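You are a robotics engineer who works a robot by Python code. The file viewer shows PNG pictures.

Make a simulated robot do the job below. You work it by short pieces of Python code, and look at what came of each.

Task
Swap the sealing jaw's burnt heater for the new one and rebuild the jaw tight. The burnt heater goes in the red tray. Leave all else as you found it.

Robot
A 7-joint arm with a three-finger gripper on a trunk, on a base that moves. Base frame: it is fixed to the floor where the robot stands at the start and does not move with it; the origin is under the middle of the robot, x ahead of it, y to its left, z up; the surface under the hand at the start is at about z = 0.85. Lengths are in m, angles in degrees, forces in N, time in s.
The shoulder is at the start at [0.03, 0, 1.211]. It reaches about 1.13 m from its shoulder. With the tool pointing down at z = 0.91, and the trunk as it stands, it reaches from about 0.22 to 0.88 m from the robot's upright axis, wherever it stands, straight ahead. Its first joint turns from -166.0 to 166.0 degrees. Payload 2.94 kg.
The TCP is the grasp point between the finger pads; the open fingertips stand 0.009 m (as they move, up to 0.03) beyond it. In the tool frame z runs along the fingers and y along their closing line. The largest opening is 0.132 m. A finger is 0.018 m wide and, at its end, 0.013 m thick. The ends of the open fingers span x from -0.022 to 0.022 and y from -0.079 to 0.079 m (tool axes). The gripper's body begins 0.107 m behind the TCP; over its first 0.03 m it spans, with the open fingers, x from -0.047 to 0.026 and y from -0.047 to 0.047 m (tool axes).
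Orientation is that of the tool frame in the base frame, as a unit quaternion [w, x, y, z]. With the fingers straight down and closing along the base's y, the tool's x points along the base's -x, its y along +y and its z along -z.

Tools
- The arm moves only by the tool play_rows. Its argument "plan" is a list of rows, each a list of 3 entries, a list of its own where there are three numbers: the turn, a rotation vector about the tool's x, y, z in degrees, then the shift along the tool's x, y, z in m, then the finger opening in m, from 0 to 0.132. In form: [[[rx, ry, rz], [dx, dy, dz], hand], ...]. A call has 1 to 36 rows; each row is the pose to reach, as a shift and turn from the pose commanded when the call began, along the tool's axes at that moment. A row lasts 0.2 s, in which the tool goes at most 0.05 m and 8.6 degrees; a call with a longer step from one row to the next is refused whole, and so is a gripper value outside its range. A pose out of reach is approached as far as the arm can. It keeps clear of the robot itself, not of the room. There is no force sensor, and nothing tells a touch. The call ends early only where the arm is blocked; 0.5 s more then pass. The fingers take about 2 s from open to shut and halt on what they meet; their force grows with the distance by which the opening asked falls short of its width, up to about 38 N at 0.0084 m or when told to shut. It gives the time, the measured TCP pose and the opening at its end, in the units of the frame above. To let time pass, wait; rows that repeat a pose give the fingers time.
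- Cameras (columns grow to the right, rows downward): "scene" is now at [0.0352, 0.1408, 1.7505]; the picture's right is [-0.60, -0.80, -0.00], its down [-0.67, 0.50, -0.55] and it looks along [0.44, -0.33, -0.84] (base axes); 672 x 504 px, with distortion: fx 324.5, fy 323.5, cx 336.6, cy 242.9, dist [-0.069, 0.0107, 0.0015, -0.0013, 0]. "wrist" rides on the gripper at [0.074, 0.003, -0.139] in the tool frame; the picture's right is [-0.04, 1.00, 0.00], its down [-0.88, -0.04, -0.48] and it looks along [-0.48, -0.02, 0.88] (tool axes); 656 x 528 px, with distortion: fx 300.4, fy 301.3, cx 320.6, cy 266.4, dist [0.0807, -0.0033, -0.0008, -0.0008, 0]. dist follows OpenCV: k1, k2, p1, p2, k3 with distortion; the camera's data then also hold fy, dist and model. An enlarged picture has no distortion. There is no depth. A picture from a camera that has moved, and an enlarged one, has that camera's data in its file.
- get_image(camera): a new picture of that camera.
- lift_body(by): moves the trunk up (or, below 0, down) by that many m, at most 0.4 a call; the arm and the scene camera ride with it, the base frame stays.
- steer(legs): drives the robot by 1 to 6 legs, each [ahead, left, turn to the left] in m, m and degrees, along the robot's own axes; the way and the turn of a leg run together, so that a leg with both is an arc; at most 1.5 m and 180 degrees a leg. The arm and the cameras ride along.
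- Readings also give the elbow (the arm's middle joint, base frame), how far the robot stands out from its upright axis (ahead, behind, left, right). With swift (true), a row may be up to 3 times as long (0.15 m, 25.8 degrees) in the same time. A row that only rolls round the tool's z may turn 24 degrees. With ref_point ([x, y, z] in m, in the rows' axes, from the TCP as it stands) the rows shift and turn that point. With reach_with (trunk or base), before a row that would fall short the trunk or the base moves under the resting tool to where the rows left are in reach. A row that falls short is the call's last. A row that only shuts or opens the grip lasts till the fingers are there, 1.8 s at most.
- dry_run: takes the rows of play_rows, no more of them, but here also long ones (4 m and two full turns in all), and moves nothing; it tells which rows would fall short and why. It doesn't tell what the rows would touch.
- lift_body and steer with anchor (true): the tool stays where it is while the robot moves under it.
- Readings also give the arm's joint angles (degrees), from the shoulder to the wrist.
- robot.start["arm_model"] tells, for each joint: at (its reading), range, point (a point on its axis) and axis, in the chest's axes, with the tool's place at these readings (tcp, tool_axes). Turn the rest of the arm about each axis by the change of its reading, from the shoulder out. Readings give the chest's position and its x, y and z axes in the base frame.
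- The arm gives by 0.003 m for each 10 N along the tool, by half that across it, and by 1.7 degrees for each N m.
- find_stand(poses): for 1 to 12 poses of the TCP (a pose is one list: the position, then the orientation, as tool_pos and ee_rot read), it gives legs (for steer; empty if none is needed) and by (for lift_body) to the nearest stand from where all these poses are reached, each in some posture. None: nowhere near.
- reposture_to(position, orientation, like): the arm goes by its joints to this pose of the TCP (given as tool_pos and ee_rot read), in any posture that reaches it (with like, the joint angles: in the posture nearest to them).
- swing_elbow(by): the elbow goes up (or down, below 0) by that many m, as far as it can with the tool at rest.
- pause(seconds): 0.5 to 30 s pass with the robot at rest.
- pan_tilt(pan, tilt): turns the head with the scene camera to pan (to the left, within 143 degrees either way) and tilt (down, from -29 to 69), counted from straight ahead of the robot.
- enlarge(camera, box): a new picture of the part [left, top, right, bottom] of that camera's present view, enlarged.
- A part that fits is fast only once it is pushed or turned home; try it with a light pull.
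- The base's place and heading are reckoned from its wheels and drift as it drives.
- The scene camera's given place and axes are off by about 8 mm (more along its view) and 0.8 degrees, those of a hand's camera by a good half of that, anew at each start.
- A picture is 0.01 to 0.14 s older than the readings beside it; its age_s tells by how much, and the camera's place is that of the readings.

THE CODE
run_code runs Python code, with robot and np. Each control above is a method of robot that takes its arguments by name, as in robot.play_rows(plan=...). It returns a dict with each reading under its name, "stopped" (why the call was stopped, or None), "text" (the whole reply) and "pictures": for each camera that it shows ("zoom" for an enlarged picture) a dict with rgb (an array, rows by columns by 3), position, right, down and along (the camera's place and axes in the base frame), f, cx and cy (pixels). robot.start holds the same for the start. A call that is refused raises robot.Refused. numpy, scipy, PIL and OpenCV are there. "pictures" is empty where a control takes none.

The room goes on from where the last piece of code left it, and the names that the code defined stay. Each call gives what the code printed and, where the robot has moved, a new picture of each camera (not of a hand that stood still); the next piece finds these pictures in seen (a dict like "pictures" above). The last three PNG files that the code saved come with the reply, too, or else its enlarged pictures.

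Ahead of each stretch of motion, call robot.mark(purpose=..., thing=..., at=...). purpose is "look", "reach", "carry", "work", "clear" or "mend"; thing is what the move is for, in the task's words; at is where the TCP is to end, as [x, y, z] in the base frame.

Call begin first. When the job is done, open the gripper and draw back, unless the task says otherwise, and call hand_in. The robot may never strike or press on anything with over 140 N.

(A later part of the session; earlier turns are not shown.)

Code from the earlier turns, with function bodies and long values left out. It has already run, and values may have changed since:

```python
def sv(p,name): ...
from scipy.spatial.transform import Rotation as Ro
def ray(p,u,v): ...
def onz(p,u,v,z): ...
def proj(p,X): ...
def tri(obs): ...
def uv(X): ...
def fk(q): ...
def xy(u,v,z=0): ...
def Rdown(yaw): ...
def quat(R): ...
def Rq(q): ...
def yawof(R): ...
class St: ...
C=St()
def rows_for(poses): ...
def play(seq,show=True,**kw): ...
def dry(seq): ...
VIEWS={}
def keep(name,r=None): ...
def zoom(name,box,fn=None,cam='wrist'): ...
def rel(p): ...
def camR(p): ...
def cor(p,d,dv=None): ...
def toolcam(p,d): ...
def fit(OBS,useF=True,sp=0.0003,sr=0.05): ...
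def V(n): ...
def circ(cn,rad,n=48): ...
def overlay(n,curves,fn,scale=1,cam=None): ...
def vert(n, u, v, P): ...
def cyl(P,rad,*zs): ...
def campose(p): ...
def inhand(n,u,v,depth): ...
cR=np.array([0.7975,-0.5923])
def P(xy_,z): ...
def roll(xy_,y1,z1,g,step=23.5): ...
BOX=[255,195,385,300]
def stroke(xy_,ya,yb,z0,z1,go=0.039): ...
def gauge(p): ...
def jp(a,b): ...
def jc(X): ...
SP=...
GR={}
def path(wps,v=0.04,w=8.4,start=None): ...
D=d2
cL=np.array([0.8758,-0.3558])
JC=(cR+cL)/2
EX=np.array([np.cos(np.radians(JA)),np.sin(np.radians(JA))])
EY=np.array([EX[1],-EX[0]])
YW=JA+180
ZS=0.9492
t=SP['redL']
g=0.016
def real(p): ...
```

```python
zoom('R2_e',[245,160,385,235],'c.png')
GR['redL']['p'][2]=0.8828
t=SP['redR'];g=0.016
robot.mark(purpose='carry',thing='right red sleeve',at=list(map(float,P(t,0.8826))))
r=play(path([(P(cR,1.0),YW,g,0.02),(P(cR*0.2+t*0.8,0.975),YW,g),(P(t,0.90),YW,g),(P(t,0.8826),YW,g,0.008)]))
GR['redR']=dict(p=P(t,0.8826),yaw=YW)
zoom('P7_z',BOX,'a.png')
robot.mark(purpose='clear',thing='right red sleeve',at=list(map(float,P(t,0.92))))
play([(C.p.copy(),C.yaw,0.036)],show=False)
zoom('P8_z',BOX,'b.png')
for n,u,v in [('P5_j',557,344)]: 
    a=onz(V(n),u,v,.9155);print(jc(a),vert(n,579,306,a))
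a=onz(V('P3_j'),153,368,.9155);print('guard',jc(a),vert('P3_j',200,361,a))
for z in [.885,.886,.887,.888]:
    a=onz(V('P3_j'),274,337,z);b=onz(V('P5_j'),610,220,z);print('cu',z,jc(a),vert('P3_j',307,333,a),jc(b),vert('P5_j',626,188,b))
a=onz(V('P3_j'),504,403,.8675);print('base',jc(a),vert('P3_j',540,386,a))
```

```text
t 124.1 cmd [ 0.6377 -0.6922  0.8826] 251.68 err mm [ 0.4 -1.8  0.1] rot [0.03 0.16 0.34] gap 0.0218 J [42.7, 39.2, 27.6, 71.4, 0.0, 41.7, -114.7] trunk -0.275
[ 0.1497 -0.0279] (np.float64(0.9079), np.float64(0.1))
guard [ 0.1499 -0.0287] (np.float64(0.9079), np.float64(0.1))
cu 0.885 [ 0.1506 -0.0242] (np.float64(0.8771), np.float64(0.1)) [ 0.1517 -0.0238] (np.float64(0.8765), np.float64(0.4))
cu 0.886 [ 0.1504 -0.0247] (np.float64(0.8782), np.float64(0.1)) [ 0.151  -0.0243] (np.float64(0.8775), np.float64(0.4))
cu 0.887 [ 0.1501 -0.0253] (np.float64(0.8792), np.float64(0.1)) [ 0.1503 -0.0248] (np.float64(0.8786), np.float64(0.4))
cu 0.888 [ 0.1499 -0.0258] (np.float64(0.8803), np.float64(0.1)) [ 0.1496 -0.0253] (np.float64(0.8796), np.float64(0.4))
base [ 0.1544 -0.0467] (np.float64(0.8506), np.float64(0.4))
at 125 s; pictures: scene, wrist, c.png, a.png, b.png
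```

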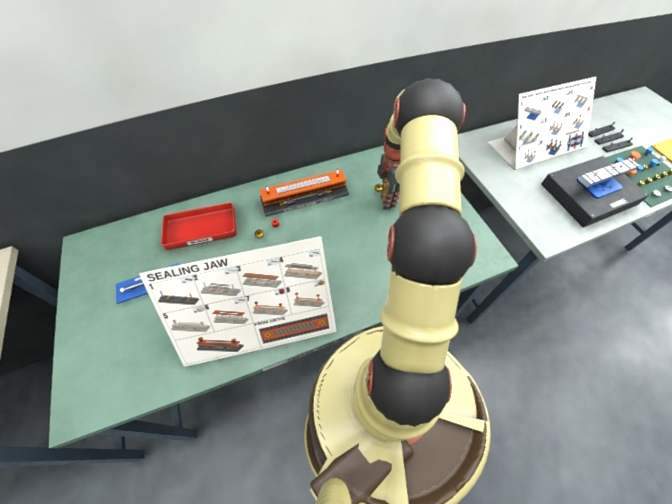

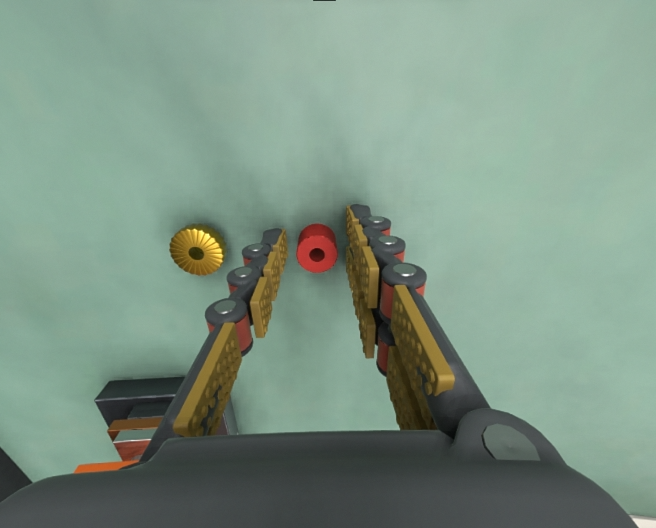

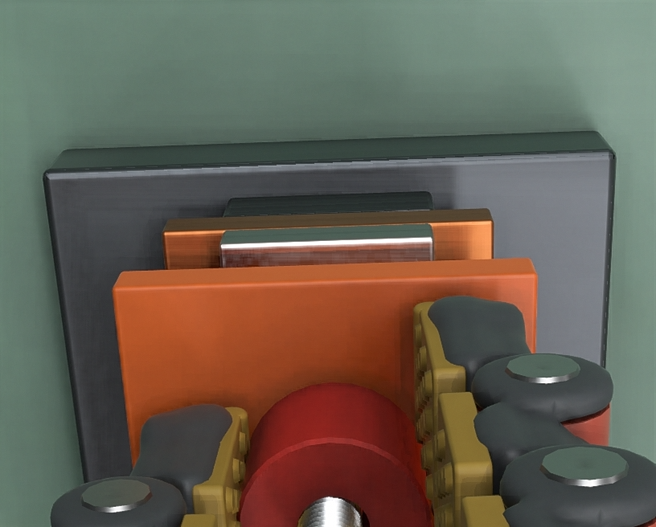

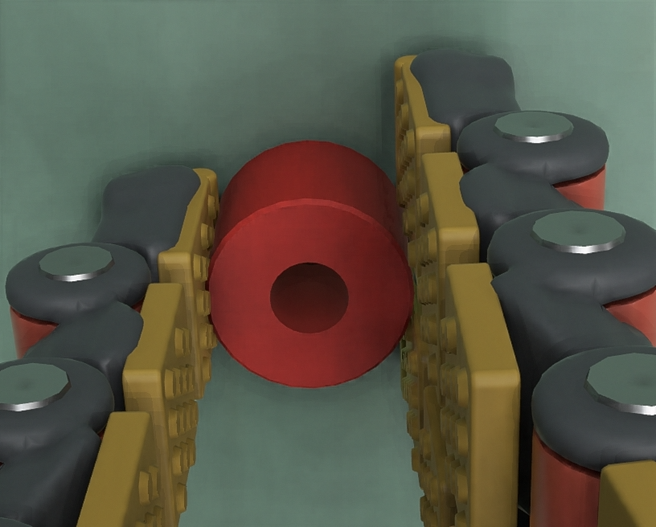

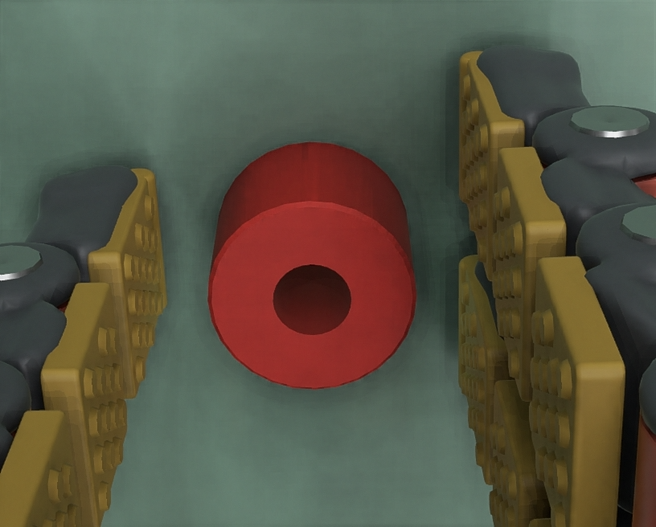

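```python
ZG=0.938
robot.mark(purpose='reach',thing='orange guard plate',at=list(map(float,P(JC,ZG))))
r=play(path([(P(t,0.915),YW,0.036,0.02),(P(jp(-0.2,-0.10),0.965),YW,0.05),(P(jp(-0.07,-0.05),0.985),YW,0.07),(P(JC,0.975),YW,0.072),(P(JC,ZG),YW,0.068,0.018)]))
keep('G0');zoom('G0_z',[230,170,410,315],'a.png');zoom('G0_e',[270,340,380,430],'b.png')
```

```text
t 128.3 cmd [ 0.8367 -0.4741  0.938 ] 251.68 err mm [ 1.1 -0.1  1.5] rot [0.09 0.07 0.09] gap 0.0683 J [19.0, 43.9, 21.3, 61.9, 0.1, 52.6, -90.9] trunk -0.275
at 128 s; pictures: scene, wrist, a.png, b.png
```

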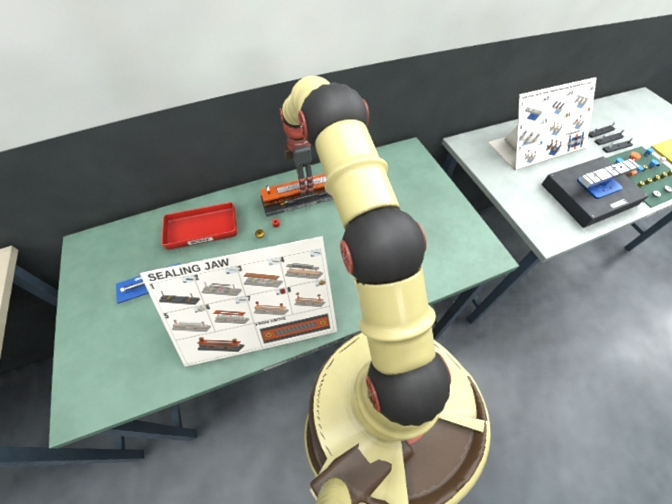

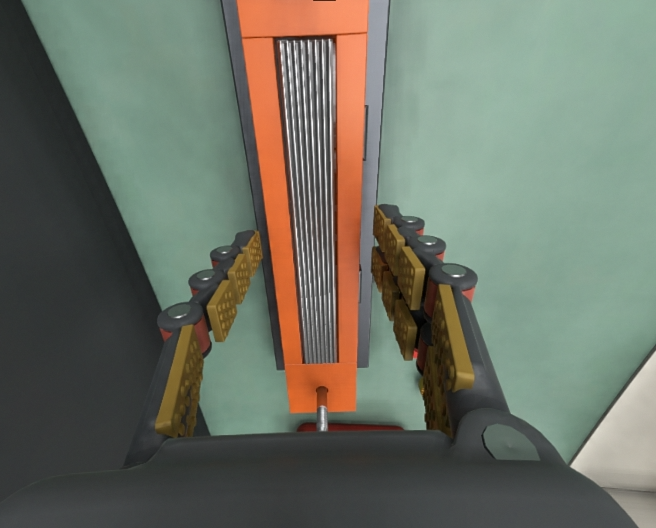

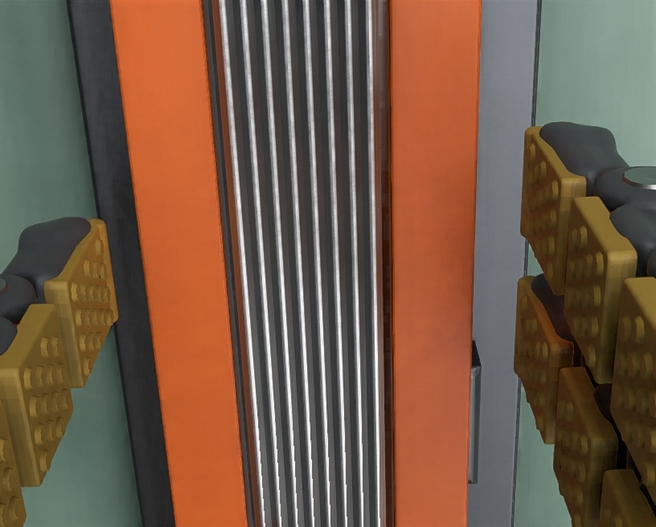

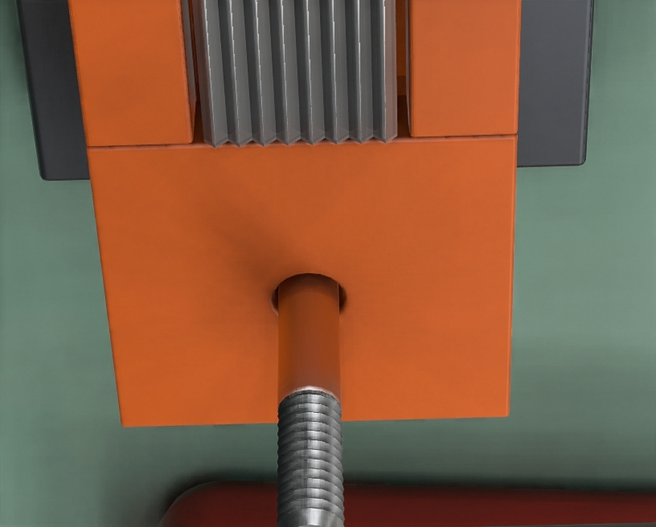

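```python
zoom('G0_t',[225,0,385,128],'a.png')
for dep in (0.0225,0.0235):
    print([np.round(inhand('G0_e',u,v,dep)*1e3,1) for u,v in [(122,427),(509,416),(88,147),(518,134),(309,299)]])
```

```text
[array([-146.9,  -28.1,   22.5]), array([-146.6,   25.1,   22.5]), array([-94.1, -27.8,  22.5]), array([-93.9,  25.3,  22.5]), array([-122.3,   -1.5,   22.5])]
[array([-148.3,  -28.3,   23.5]), array([-147.9,   25.2,   23.5]), array([-95.1, -28. ,  23.5]), array([-94.9,  25.4,  23.5]), array([-123.5,   -1.5,   23.5])]
at 128 s; pictures: a.png
```

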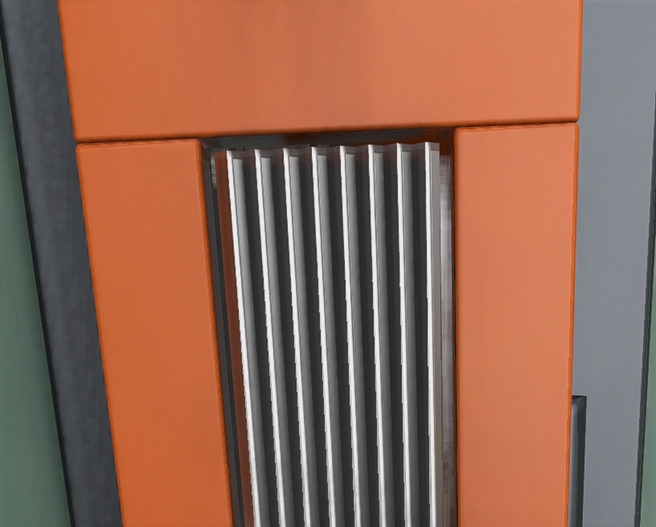

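```python
for dep in (0.0235,0.024):
    print([np.round(inhand('G0_t',u,v,dep)*1e3,1) for u,v in [(77,142),(578,122)]],[np.round(inhand('G0_z',u,v,dep)*1e3,1) for u,v in [(136,240),(474,240)]])
```

```text
[array([ 97.1, -27.4,  23.5]), array([96.8, 25.7, 23.5])] [array([  7.1, -28.5,  23.5]), array([ 5. , 25.5, 23.5])]
[array([ 97.2, -27.5,  24. ]), array([96.9, 25.8, 24. ])] [array([  6.9, -28.6,  24. ]), array([ 4.8, 25.6, 24. ])]
at 128 s; pictures: none, as the robot has not moved
```

```python
JG=JC+0.001*EY-0.0005*EX;ZG=0.9373
r=play([(P(JG,ZG),YW,0.060),(P(JG,ZG),YW,0.0)])
zoom('G1_e',[270,340,380,430],'a.png');zoom('G1_t',[225,0,385,128])
SP.update(guard=jp(-0.075,-0.255),bar=jp(-0.075,-0.175),cu=jp(-0.075,-0.10))
robot.mark(purpose='carry',thing='orange guard plate',at=list(map(float,P(SP['guard'],0.879))))
r=play(path([(P(JG,0.995),YW,0,0.014)]))
zoom('G2_e',[270,340,380,430],'b.png');zoom('G2_t',[225,0,385,128],'c.png')
```

```text
t 129.7 cmd [ 0.8374 -0.4748  0.9373] 251.68 err mm [ 0.2 -1.2 -0.2] rot [0.19 0.13 0.09] gap 0.0535 J [19.1, 44.2, 21.2, 61.7, 0.2, 52.9, -91.1] trunk -0.275
t 131.2 cmd [ 0.8374 -0.4748  0.995 ] 251.68 err mm [ 1.4 -0.3 -0.2] rot [0.19 0.13 0.09] gap 0.0535 J [19.1, 40.8, 19.5, 62.2, 0.2, 57.3, -91.1] trunk -0.275
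at 131 s; pictures: scene, wrist, a.png, b.png, c.png
```

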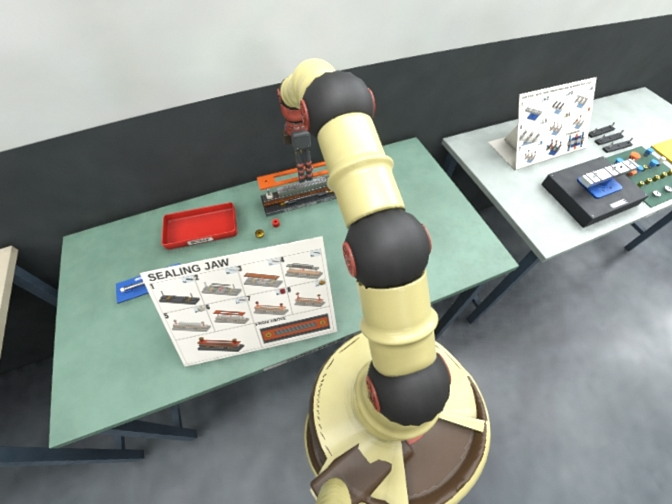

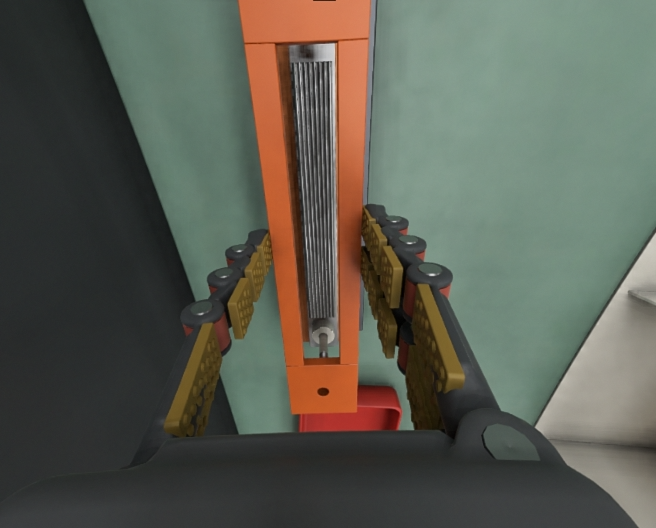

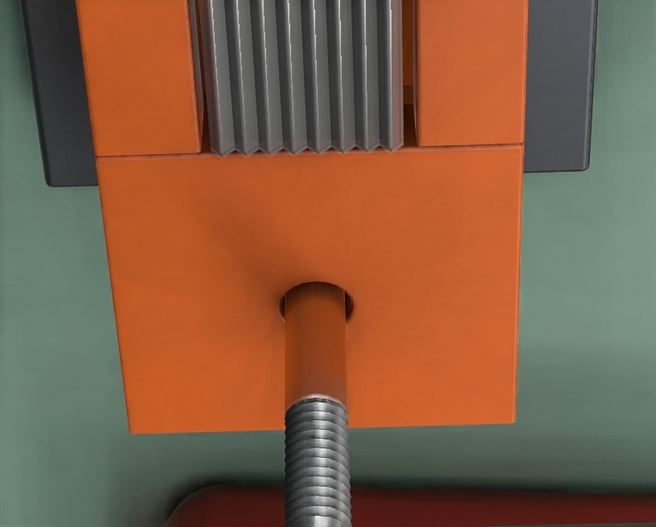

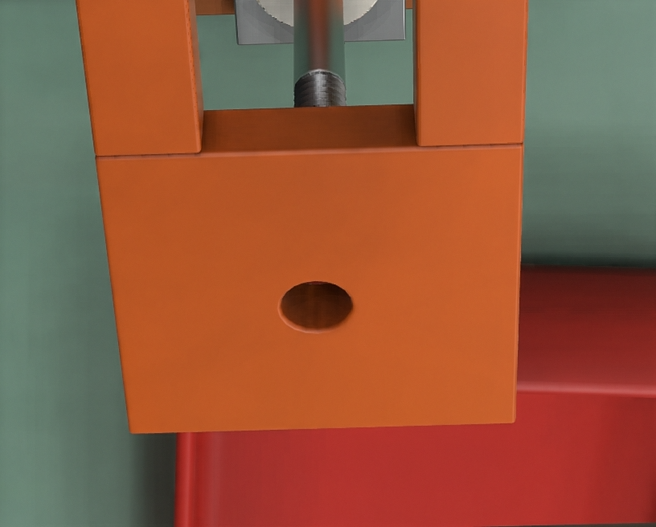

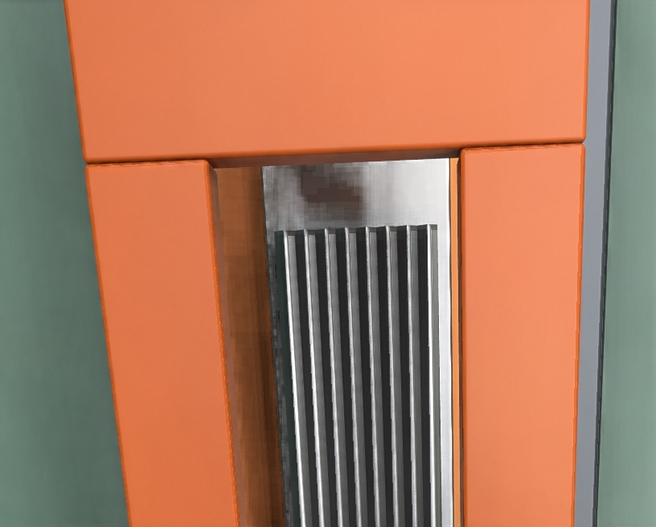

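```python
keep('G2')
print([jc(onz(V('G2'),u,v,.85)) for u,v in [(655,236),(537,426)]],jc([0.518,-0.328]),jc([0.679,0.058]), jc(onz(V('R2'),649,353,.85)))
t=SP['guard']
r=play(path([(P(jp(-0.04,-0.07),0.99),YW,0,0.03),(P(jp(-0.075,-0.22),0.94),YW,0,0.035),(P(t,0.898),YW,0,0.03),(P(t,0.8786),YW,0,0.007)]))
GR['guard']=dict(p=P(t,0.8786),yaw=YW)
zoom('G3_e',[270,340,380,430],'a.png');zoom('G3_t',[225,0,385,128]);zoom('G3_z',[230,170,410,315],'b.png')
```

```text
[array([ 0.0587, -0.3209]), array([ 0.3457, -0.2955])] [ 0.0394 -0.3494] [ 0.4565 -0.3178] [ 0.0364 -0.3196]
t 134.3 cmd [ 0.571  -0.4651  0.8786] 251.68 err mm [-0.  -1.7  1.5] rot [0.19 0.13 0.09] gap 0.0535 J [28.4, 17.1, 40.3, 98.3, 0.4, 24.3, -100.7] trunk -0.275
at 134 s; pictures: scene, wrist, a.png, b.png
```

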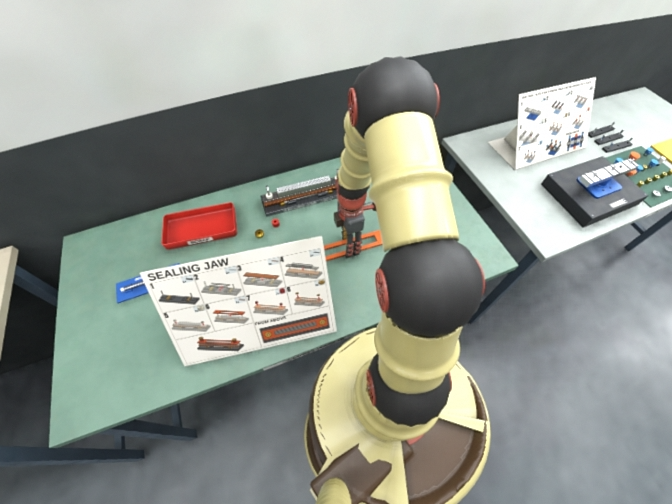

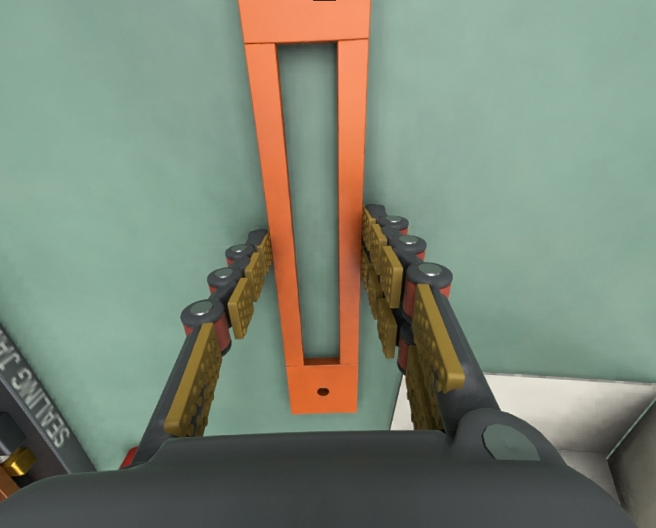

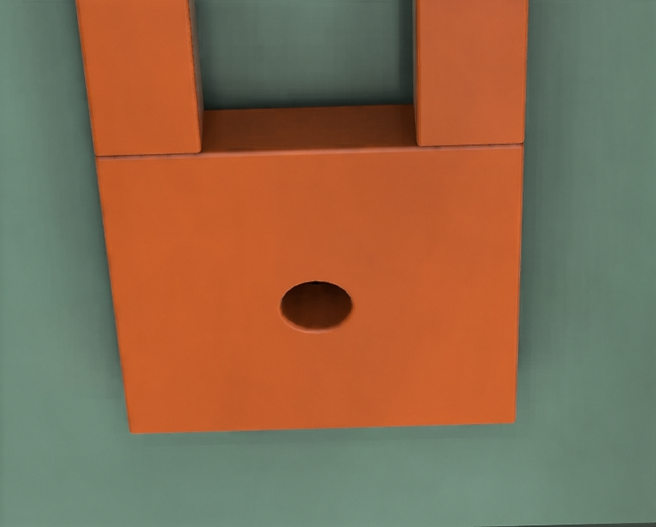

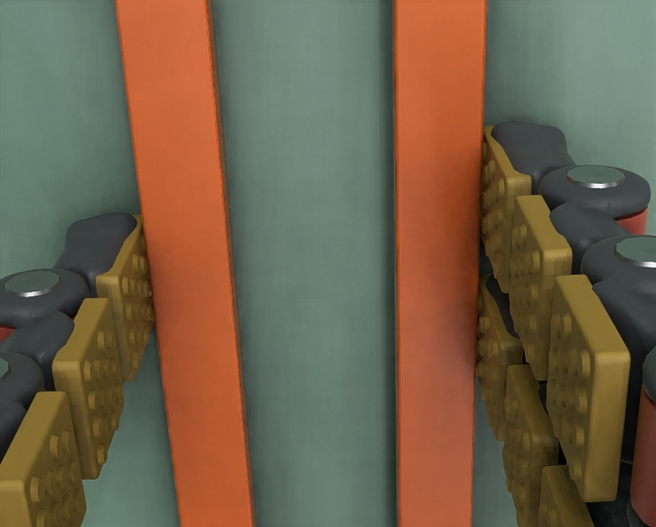

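```python
robot.mark(purpose='clear',thing='orange guard plate',at=list(map(float,P(t,0.92))))
play([(C.p.copy(),C.yaw,0.068)],show=False)
zoom('G4_e',[270,340,380,430],'a.png');zoom('G4_t',[225,0,385,128])
zoom('S_j',[250,160,350,235],'c.png',cam='scene')
robot.mark(purpose='reach',thing='left white spacer',at=list(map(float,P(cL,0.93))))
r=play(path([(P(t,0.91),YW,0.068,0.02),(P(jp(0.02,-0.12),0.98),YW,0.05),(P(cL,0.998),YW,0.036)]))
keep('W1');zoom('W1_z',[255,150,385,255],'b.png')
```

```text
t 138.8 cmd [ 0.8758 -0.3558  0.998 ] 251.68 err mm [ 1.2 -1.8  1.7] rot [ 0.    0.   -0.07] gap 0.0369 J [9.5, 41.4, 19.3, 60.7, 0.2, 58.3, -81.4] trunk -0.275
at 139 s; pictures: scene, wrist, a.png, c.png, b.png
```

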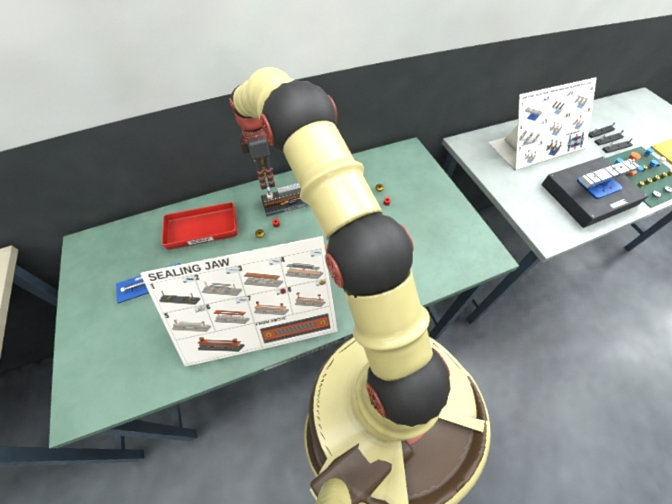

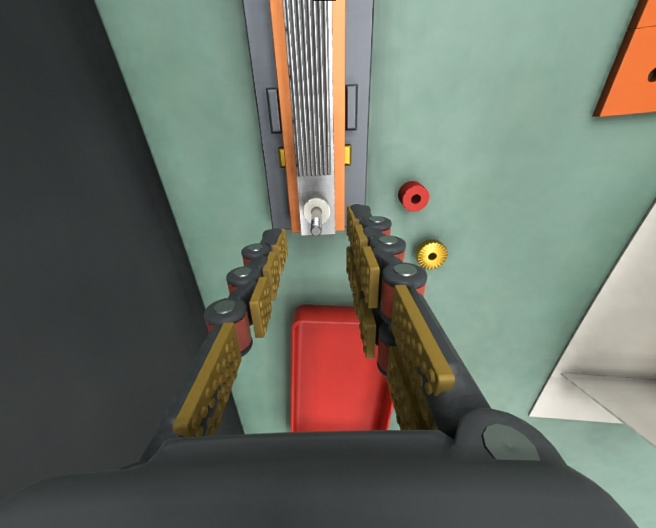

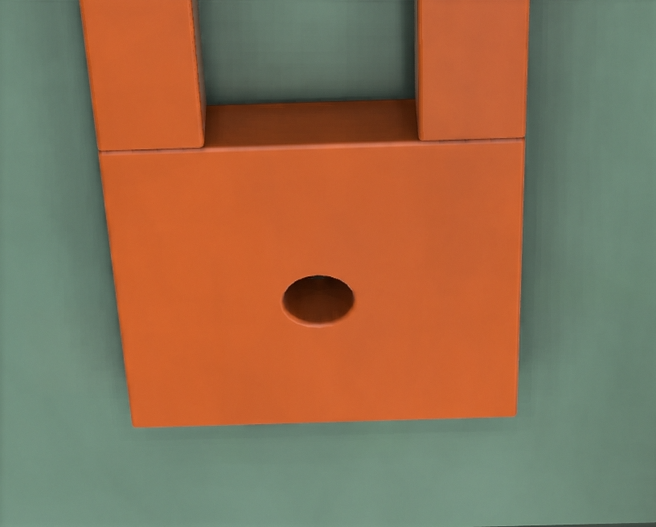

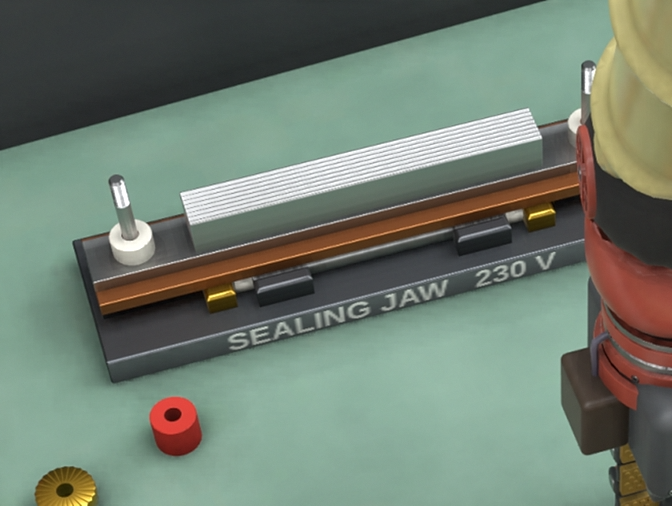

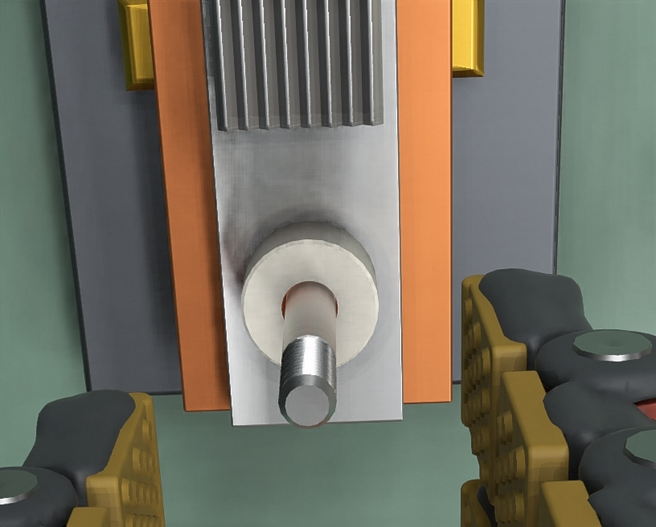

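```python
GR['guard']['p'][2]=0.8775
p=VIEWS['W1_z'];print(real(p)[0])
# depth of the stud top from the known height
ds=0.9987-0.9492
st=inhand('W1_z',307.5,406,ds);print('stud',st*1e3)
def depth_on_axis(n,u,v,x):
    o,d=ray(toolcam(VIEWS[n],D),u,v);return (o+d*(x-o[0])/d[0])*1e3
print('spacer top centre',depth_on_axis('W1_z',310.5,303,st[0]))
for dep in (0.0909,): print([np.round(inhand('W1_z',u,v,dep)*1e3,1) for u,v in [(242,303),(379,303),(309,240),(311,367),(282,304),(339,304)]])
print('spacer bottom near rim',depth_on_axis('W1_z',309,223,st[0]+0.011))
print('bar end',depth_on_axis('W1_z',232,425,st[0]-0.025),depth_on_axis('W1_z',403,420,st[0]-0.025))
print('cu end',depth_on_axis('W1_z',183,411,st[0]-0.025),depth_on_axis('W1_z',451,402,st[0]-0.025))
print('rib',[np.round(inhand('W1_z',u,v,0.082)*1e3,1) for u,v in [(219,130),(384,124)]])
# end view taken at the right sleeve
sr=inhand('R2_z',302,353,0.0008)
for nm,u,v in [('guardTop',115,288),('guardBot',120,271),('barTop',220,244),('barTop',433,237),('barBot',223,231),('barBot',430,224),('cuTop',165,233),('cuTop',493,222),('cuBot',169,219),('cuBot',490,208)]:
    print(nm,depth_on_axis('R2_e',u,v,sr[0]+0.025))
```

```text
[ 0.8753 -0.3573  0.9996]
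stud [-1.1232 -0.8827 49.5   ]
spacer top centre [-1.1232 -1.0277 93.7217]
[array([  0.2, -11.7,  90.9]), array([-0.6,  9.8, 90.9]), array([ 9.8, -0.7, 90.9]), array([-10.8,  -1.3,  90.9]), array([-0.2, -5.4, 90.9]), array([-0.6,  3.5, 90.9])]
spacer bottom near rim [  9.8768  -0.8609 100.4608]
bar end [-26.1232 -15.9049 105.2716] [-26.1232  13.7189 104.7965]
cu end [-26.1232 -25.0597 112.6531] [-26.1232  22.5293 112.4035]
rib [array([ 28.6, -12.6,  82. ]), array([28.6, 10.9, 82. ])]
guardTop [ 23.8686 -26.7267  33.3645]
guardBot [ 23.8686 -27.2347  41.1059]
barTop [ 23.8686 -15.1942  52.8312]
barTop [23.8686 13.9686 52.262 ]
barBot [ 23.8686 -15.365   59.9202]
barBot [23.8686 13.895  59.4222]
cuTop [ 23.8686 -23.6127  60.0387]
cuTop [23.8686 22.7369 59.1982]
cuBot [ 23.8686 -23.9911  68.1994]
cuBot [23.8686 23.0075 67.423 ]
at 139 s; pictures: none, as the robot has not moved
```

```python
dL=cL+0.0007*EX+0.0005*EY;dR=cR+0.0007*EX+0.0005*EY
ZW=0.928;g=0.015
r=play(path([(P(dL,ZW),YW,0.035,0.02)])+[(P(dL,ZW),YW,g)])
zoom('W2_z',BOX,'a.png')
t=SP['whL']
robot.mark(purpose='carry',thing='left white spacer',at=list(map(float,P(t,0.881))))
r=play(path([(P(dL,0.998),YW,g,0.02),(P(dL*0.3+t*0.7,0.975),YW,g),(P(t,0.90),YW,g),(P(t,0.881),YW,g,0.008)]))
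GR['whL']=dict(p=P(t,0.881),yaw=YW)
zoom('W3_z',BOX,'b.png')
```

```text
t 141.1 cmd [ 0.8765 -0.3553  0.928 ] 251.68 err mm [ 0.8 -2.1  0.3] rot [-0.07  0.09 -0.07] gap 0.0202 J [9.4, 45.9, 21.2, 59.5, -0.1, 53.1, -81.1] trunk -0.275
t 144.0 cmd [ 0.725  -0.3022  0.881 ] 251.68 err mm [ 1.3 -0.5  1.3] rot [-0.23  0.12 -0.07] gap 0.0202 J [6.6, 27.7, 34.8, 84.1, -0.2, 33.2, -78.2] trunk -0.275
at 144 s; pictures: scene, wrist, a.png, b.png
```

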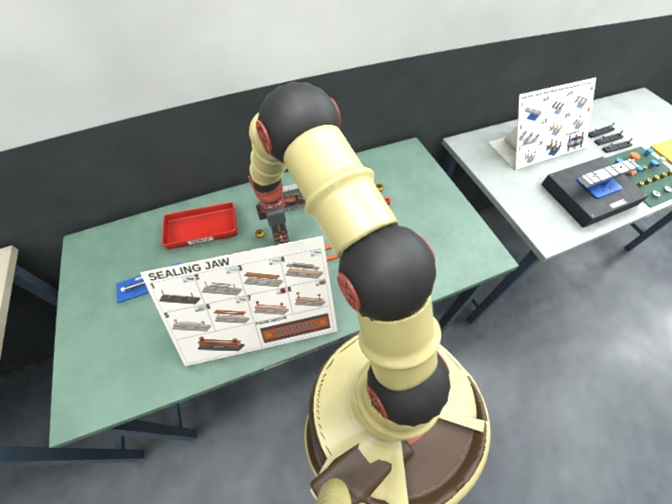

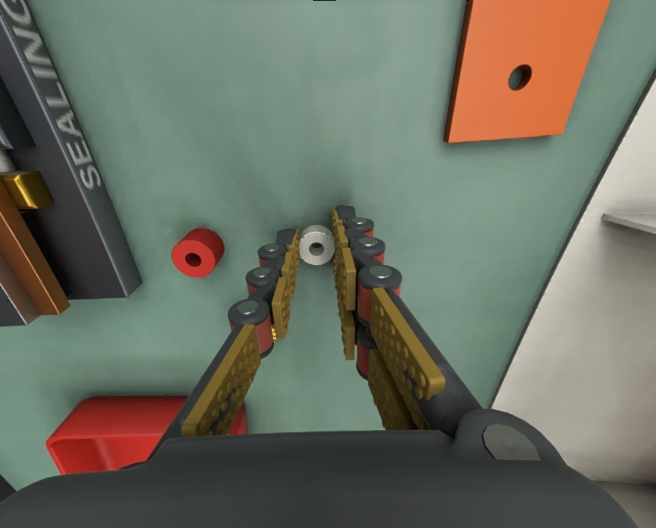

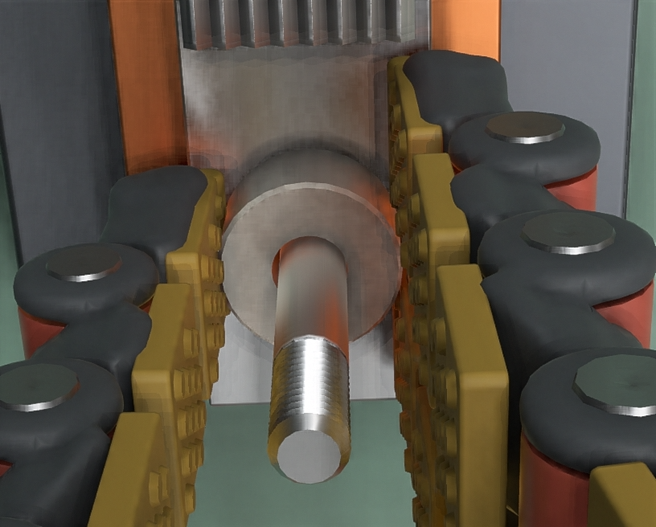

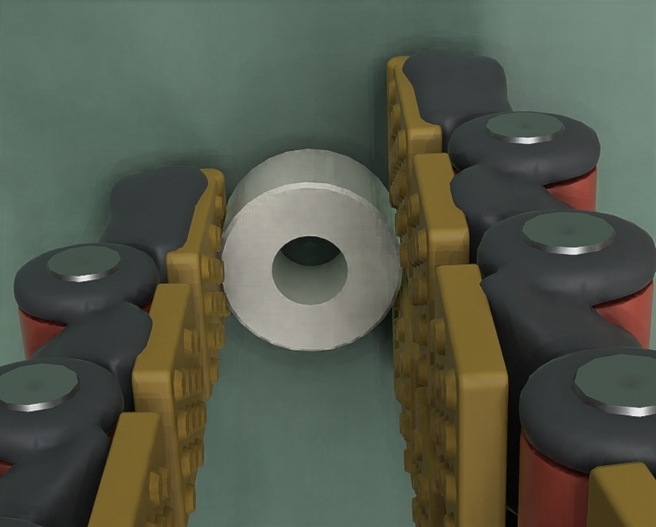

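```python
robot.mark(purpose='clear',thing='left white spacer',at=list(map(float,P(t,0.92))))
play([(C.p.copy(),C.yaw,0.035)],show=False)
zoom('W4_z',BOX,'a.png');zoom('W4_j',[0,160,160,335])
robot.mark(purpose='reach',thing='right white spacer',at=list(map(float,P(dR,ZW))))
r=play(path([(P(t,0.91),YW,0.035,0.02),(P(jp(0.02,-0.1),0.98),YW,0.035),(P(dR,0.998),YW,0.035),(P(dR,ZW),YW,0.035,0.02)])+[(P(dR,ZW),YW,g)])
zoom('W5_z',BOX,'b.png');zoom('W5_e',[245,160,385,235],'c.png')
```

```text
t 149.3 cmd [ 0.7982 -0.5918  0.928 ] 251.68 err mm [ 1.7 -2.9 -1.5] rot [ 0.28  0.2  -0.07] gap 0.0204 J [28.7, 47.7, 18.9, 59.6, 0.1, 53.7, -100.5] trunk -0.275
at 149 s; pictures: scene, wrist, a.png, b.png, c.png
```

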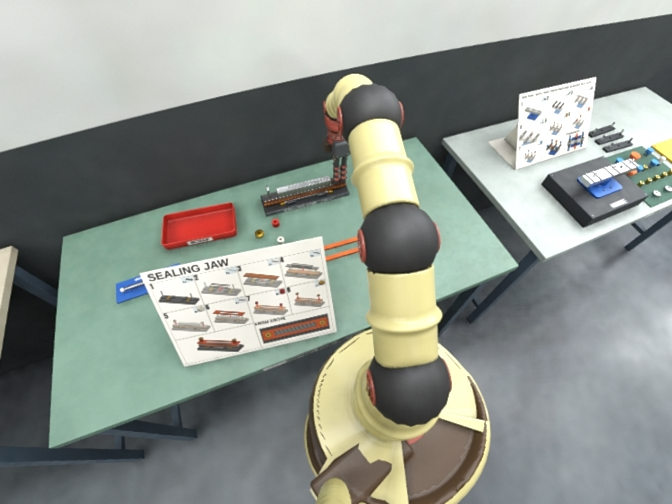

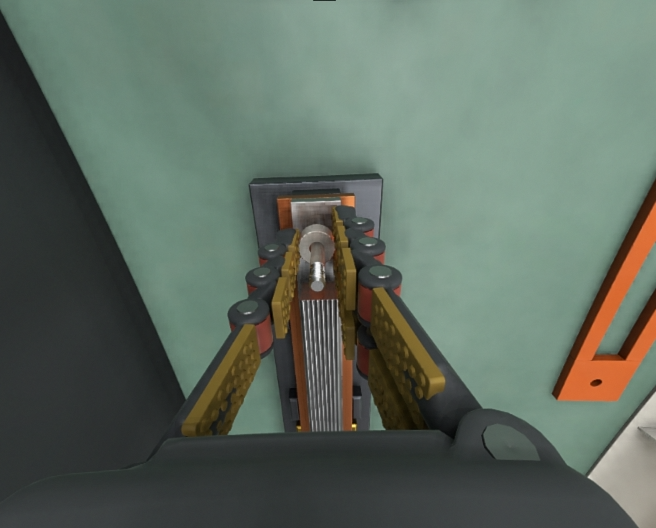

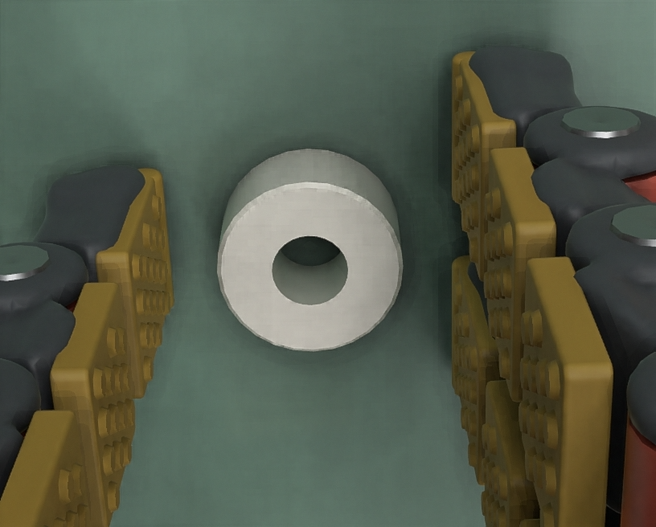

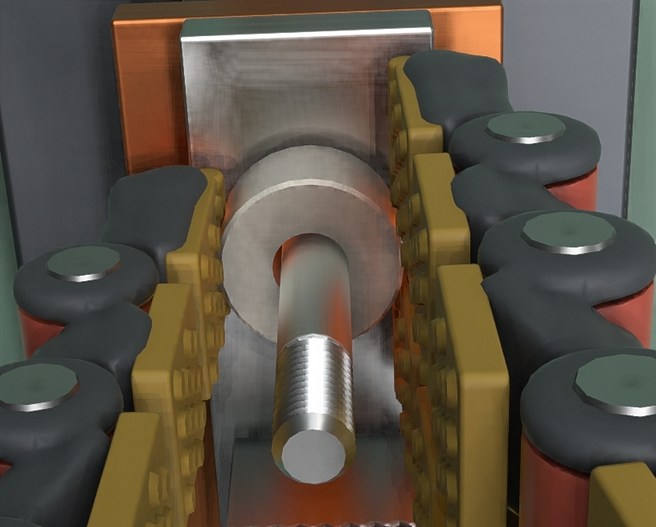

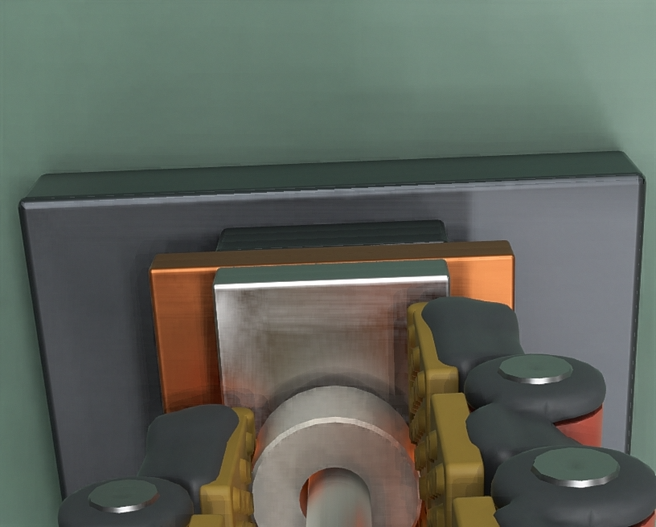

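```python
t=SP['whR']
robot.mark(purpose='carry',thing='right white spacer',at=list(map(float,P(t,0.8808))))
r=play(path([(P(dR,0.998),YW,g,0.02),(P(dR*0.25+t*0.75,0.96),YW,g),(P(t,0.905),YW,g),(P(t,0.8808),YW,g,0.008)]))
GR['whR']=dict(p=P(t,0.8808),yaw=YW)
zoom('W6_z',BOX)
robot.mark(purpose='clear',thing='right white spacer',at=list(map(float,P(t,0.92))))
play([(C.p.copy(),C.yaw,0.035)],show=False)
zoom('W7_z',BOX,'a.png')
ZB=0.928;JB=JC+0.0008*EY
robot.mark(purpose='reach',thing='sealing bar',at=list(map(float,P(JB,ZB))))
r=play(path([(P(t,0.915),YW,0.035,0.02),(P(jp(-0.17,-0.12),0.96),YW,0.04),(P(jp(-0.04,-0.04),0.975),YW,0.042),(P(JB,0.965),YW,0.042),(P(JB,ZB),YW,0.04,0.018)]))
keep('H0');zoom('H0_e',[270,340,380,430],'b.png');zoom('H0_t',[225,0,385,128],'c.png')
```

```text
t 153.3 cmd [ 0.5713 -0.6701  0.8808] 251.68 err mm [ 1.2 -1.2  1.2] rot [ 0.19  0.13 -0.07] gap 0.0204 J [45.4, 31.7, 31.3, 81.6, 0.1, 35.3, -117.1] trunk -0.275
t 157.9 cmd [ 0.8374 -0.4743  0.928 ] 251.68 err mm [ 1.8 -2.8  0.1] rot [ 0.35  0.11 -0.07] gap 0.0408 J [19.3, 45.1, 20.9, 61.9, 0.4, 52.0, -91.1] trunk -0.275
at 158 s; pictures: scene, wrist, a.png, b.png, c.png
```

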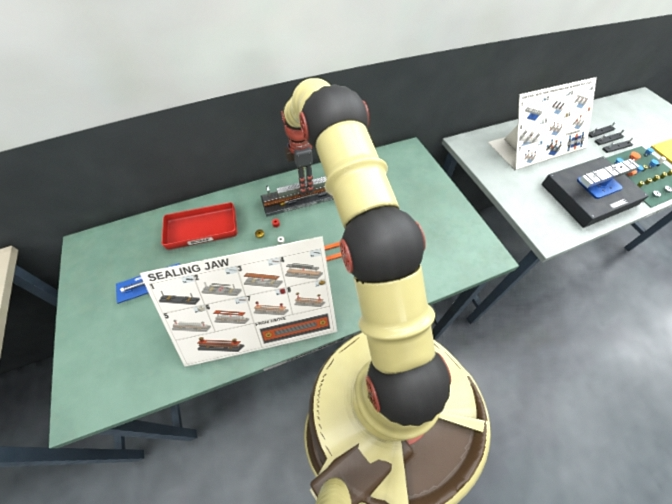

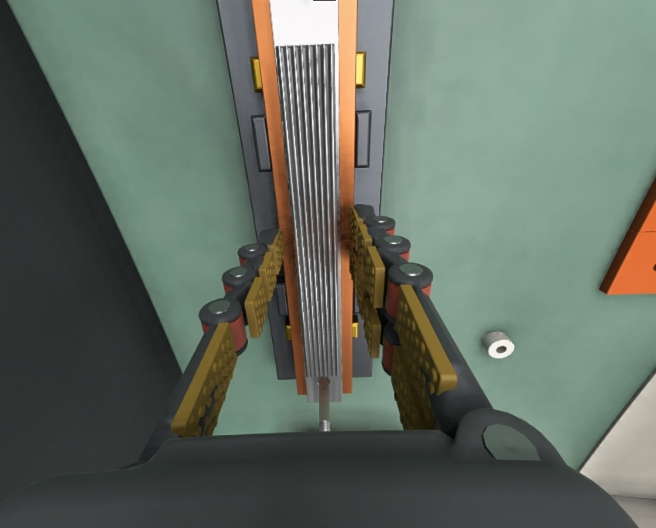

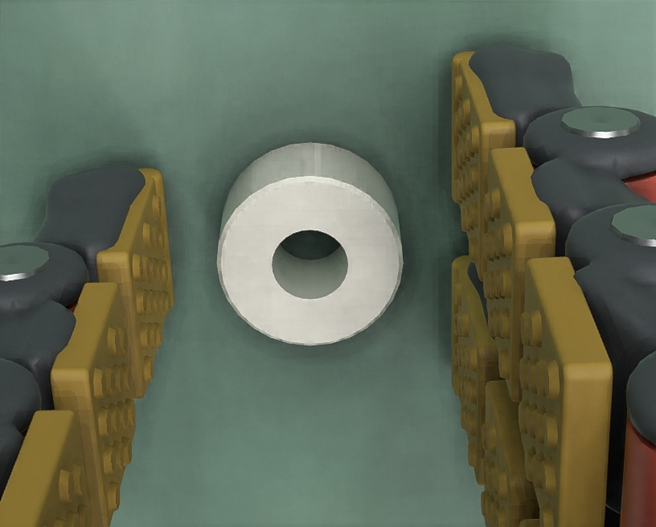

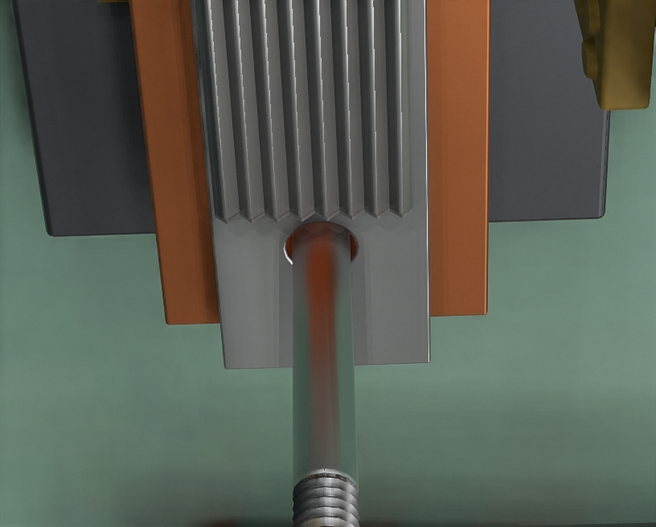

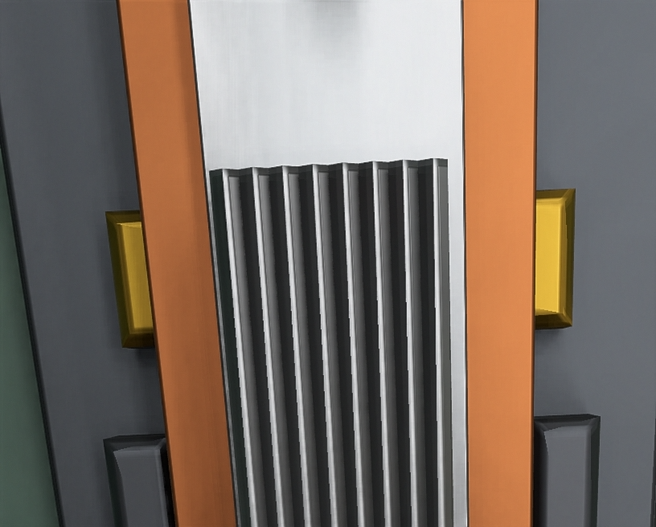

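```python
def ih(n,pts,dep): return np.array([np.round(inhand(n,u,v,dep)*1e3,1) for u,v in pts])
print(ih('H0_e',[(225,369),(431,362),(321.5,247)],0.0332))
print(ih('H0_t',[(190,0),(463,0),(209,250),(465,250)],0.0332))
print(ih('H0_e',[(166,324),(488,314)],0.0405),ih('H0_t',[(119,0),(538,0)],0.0405))
print(ih('H0_e',[(48,236),(605,217)],0.061))
```

```text
[[-149.3  -14.5   33.2]
 [-148.9   15.    33.2]
 [-125.     0.2   33.2]]
[[110.5 -15.2  33.2]
 [109.4  14.2  33.2]
 [ 87.7 -15.6  33.2]
 [ 86.5  14.2  33.2]]
[[-148.6  -23.4   40.5]
 [-148.2   23.8   40.5]] [[112.3 -24.   40.5]
 [110.5  23.   40.5]]
[[-152.7  -43.7   61. ]
 [-151.8   44.1   61. ]]
at 158 s; pictures: none, as the robot has not moved
```

```python
r=play([(P(JB,ZB),YW,0.0)])
zoom('H1_e',[270,340,380,430],'a.png');zoom('H1_t',[225,0,385,128])
robot.mark(purpose='carry',thing='sealing bar',at=list(map(float,P(SP['bar'],0.888))))
r=play(path([(P(JB,1.006),YW,0,0.014)]))
keep('H2');zoom('H2_e',[270,320,380,430],'b.png');zoom('H2_t',[225,0,385,128],'c.png')
```

```text
t 159.0 cmd [ 0.8374 -0.4743  0.928 ] 251.68 err mm [ 1.8 -2.6  0. ] rot [0.25 0.04 0.18] gap 0.024 J [19.3, 45.1, 20.8, 61.9, 0.5, 52.1, -91.5] trunk -0.275
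t 160.9 cmd [ 0.8374 -0.4743  1.006 ] 251.68 err mm [ 1.3 -1.3 -1. ] rot [0.19 0.13 0.18] gap 0.024 J [19.1, 39.9, 18.8, 63.3, 0.2, 57.8, -91.2] trunk -0.275
at 161 s; pictures: scene, wrist, a.png, b.png, c.png
```

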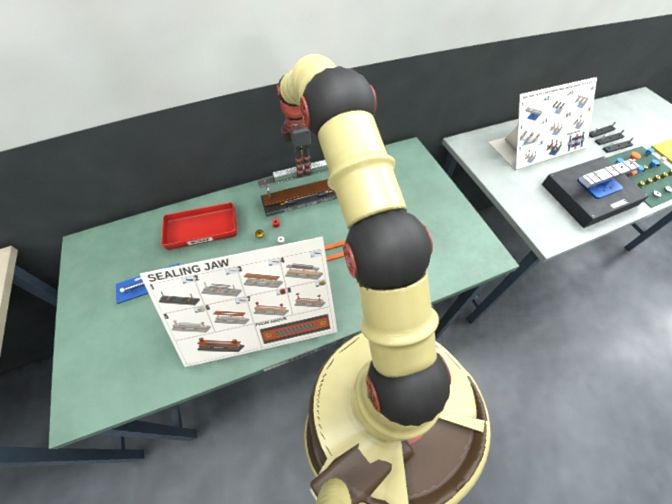

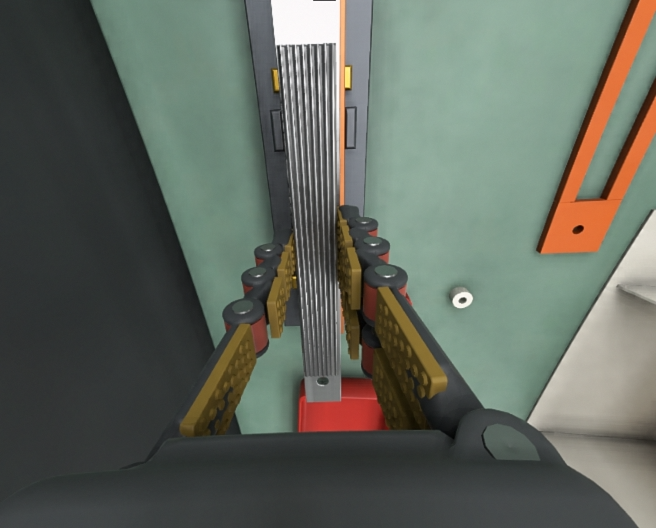

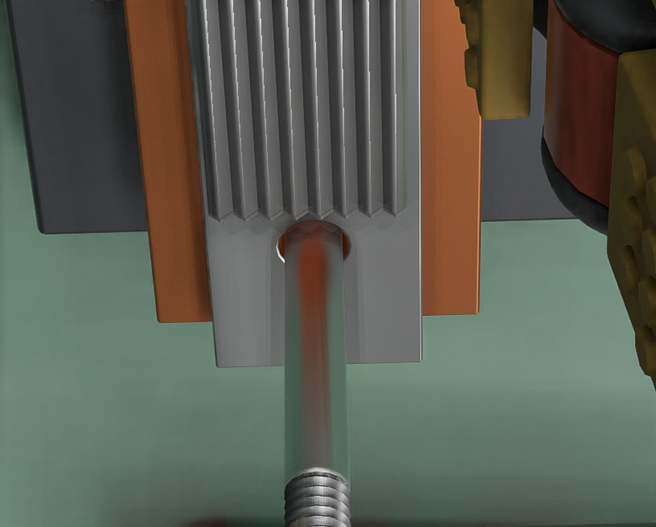

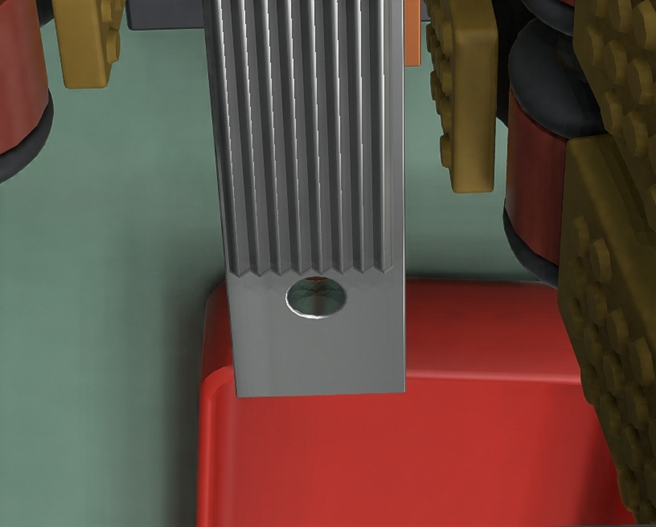

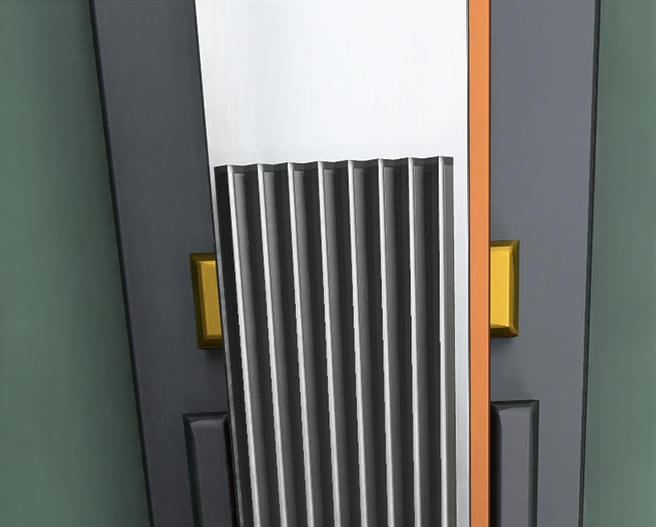

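```python
zoom('H2_e2',[270,340,380,430])
t=SP['bar']
r=play(path([(P(jp(-0.04,-0.06),1.0),YW,0,0.03),(P(jp(-0.075,-0.16),0.945),YW,0,0.035),(P(t,0.908),YW,0,0.03),(P(t,0.8878),YW,0,0.007)]))
GR['bar']=dict(p=P(t,0.8878),yaw=YW)
zoom('H3_e',[270,340,380,430],'a.png');zoom('H3_t',[225,0,385,128])
robot.mark(purpose='clear',thing='sealing bar',at=list(map(float,P(t,0.93))))
play([(C.p.copy(),C.yaw,0.042)],show=False)
zoom('H4_e',[270,340,380,430],'b.png');zoom('H4_t',[225,0,385,128])
zoom('S_j2',[250,160,350,235],'c.png',cam='scene')
```

```text
t 163.7 cmd [ 0.6469 -0.4902  0.8878] 251.68 err mm [ 0.9 -0.3  2.5] rot [0.25 0.04 0.09] gap 0.024 J [26.9, 25.8, 33.4, 89.3, 0.4, 31.5, -99.1] trunk -0.275
at 165 s; pictures: scene, wrist, a.png, b.png, c.png
```

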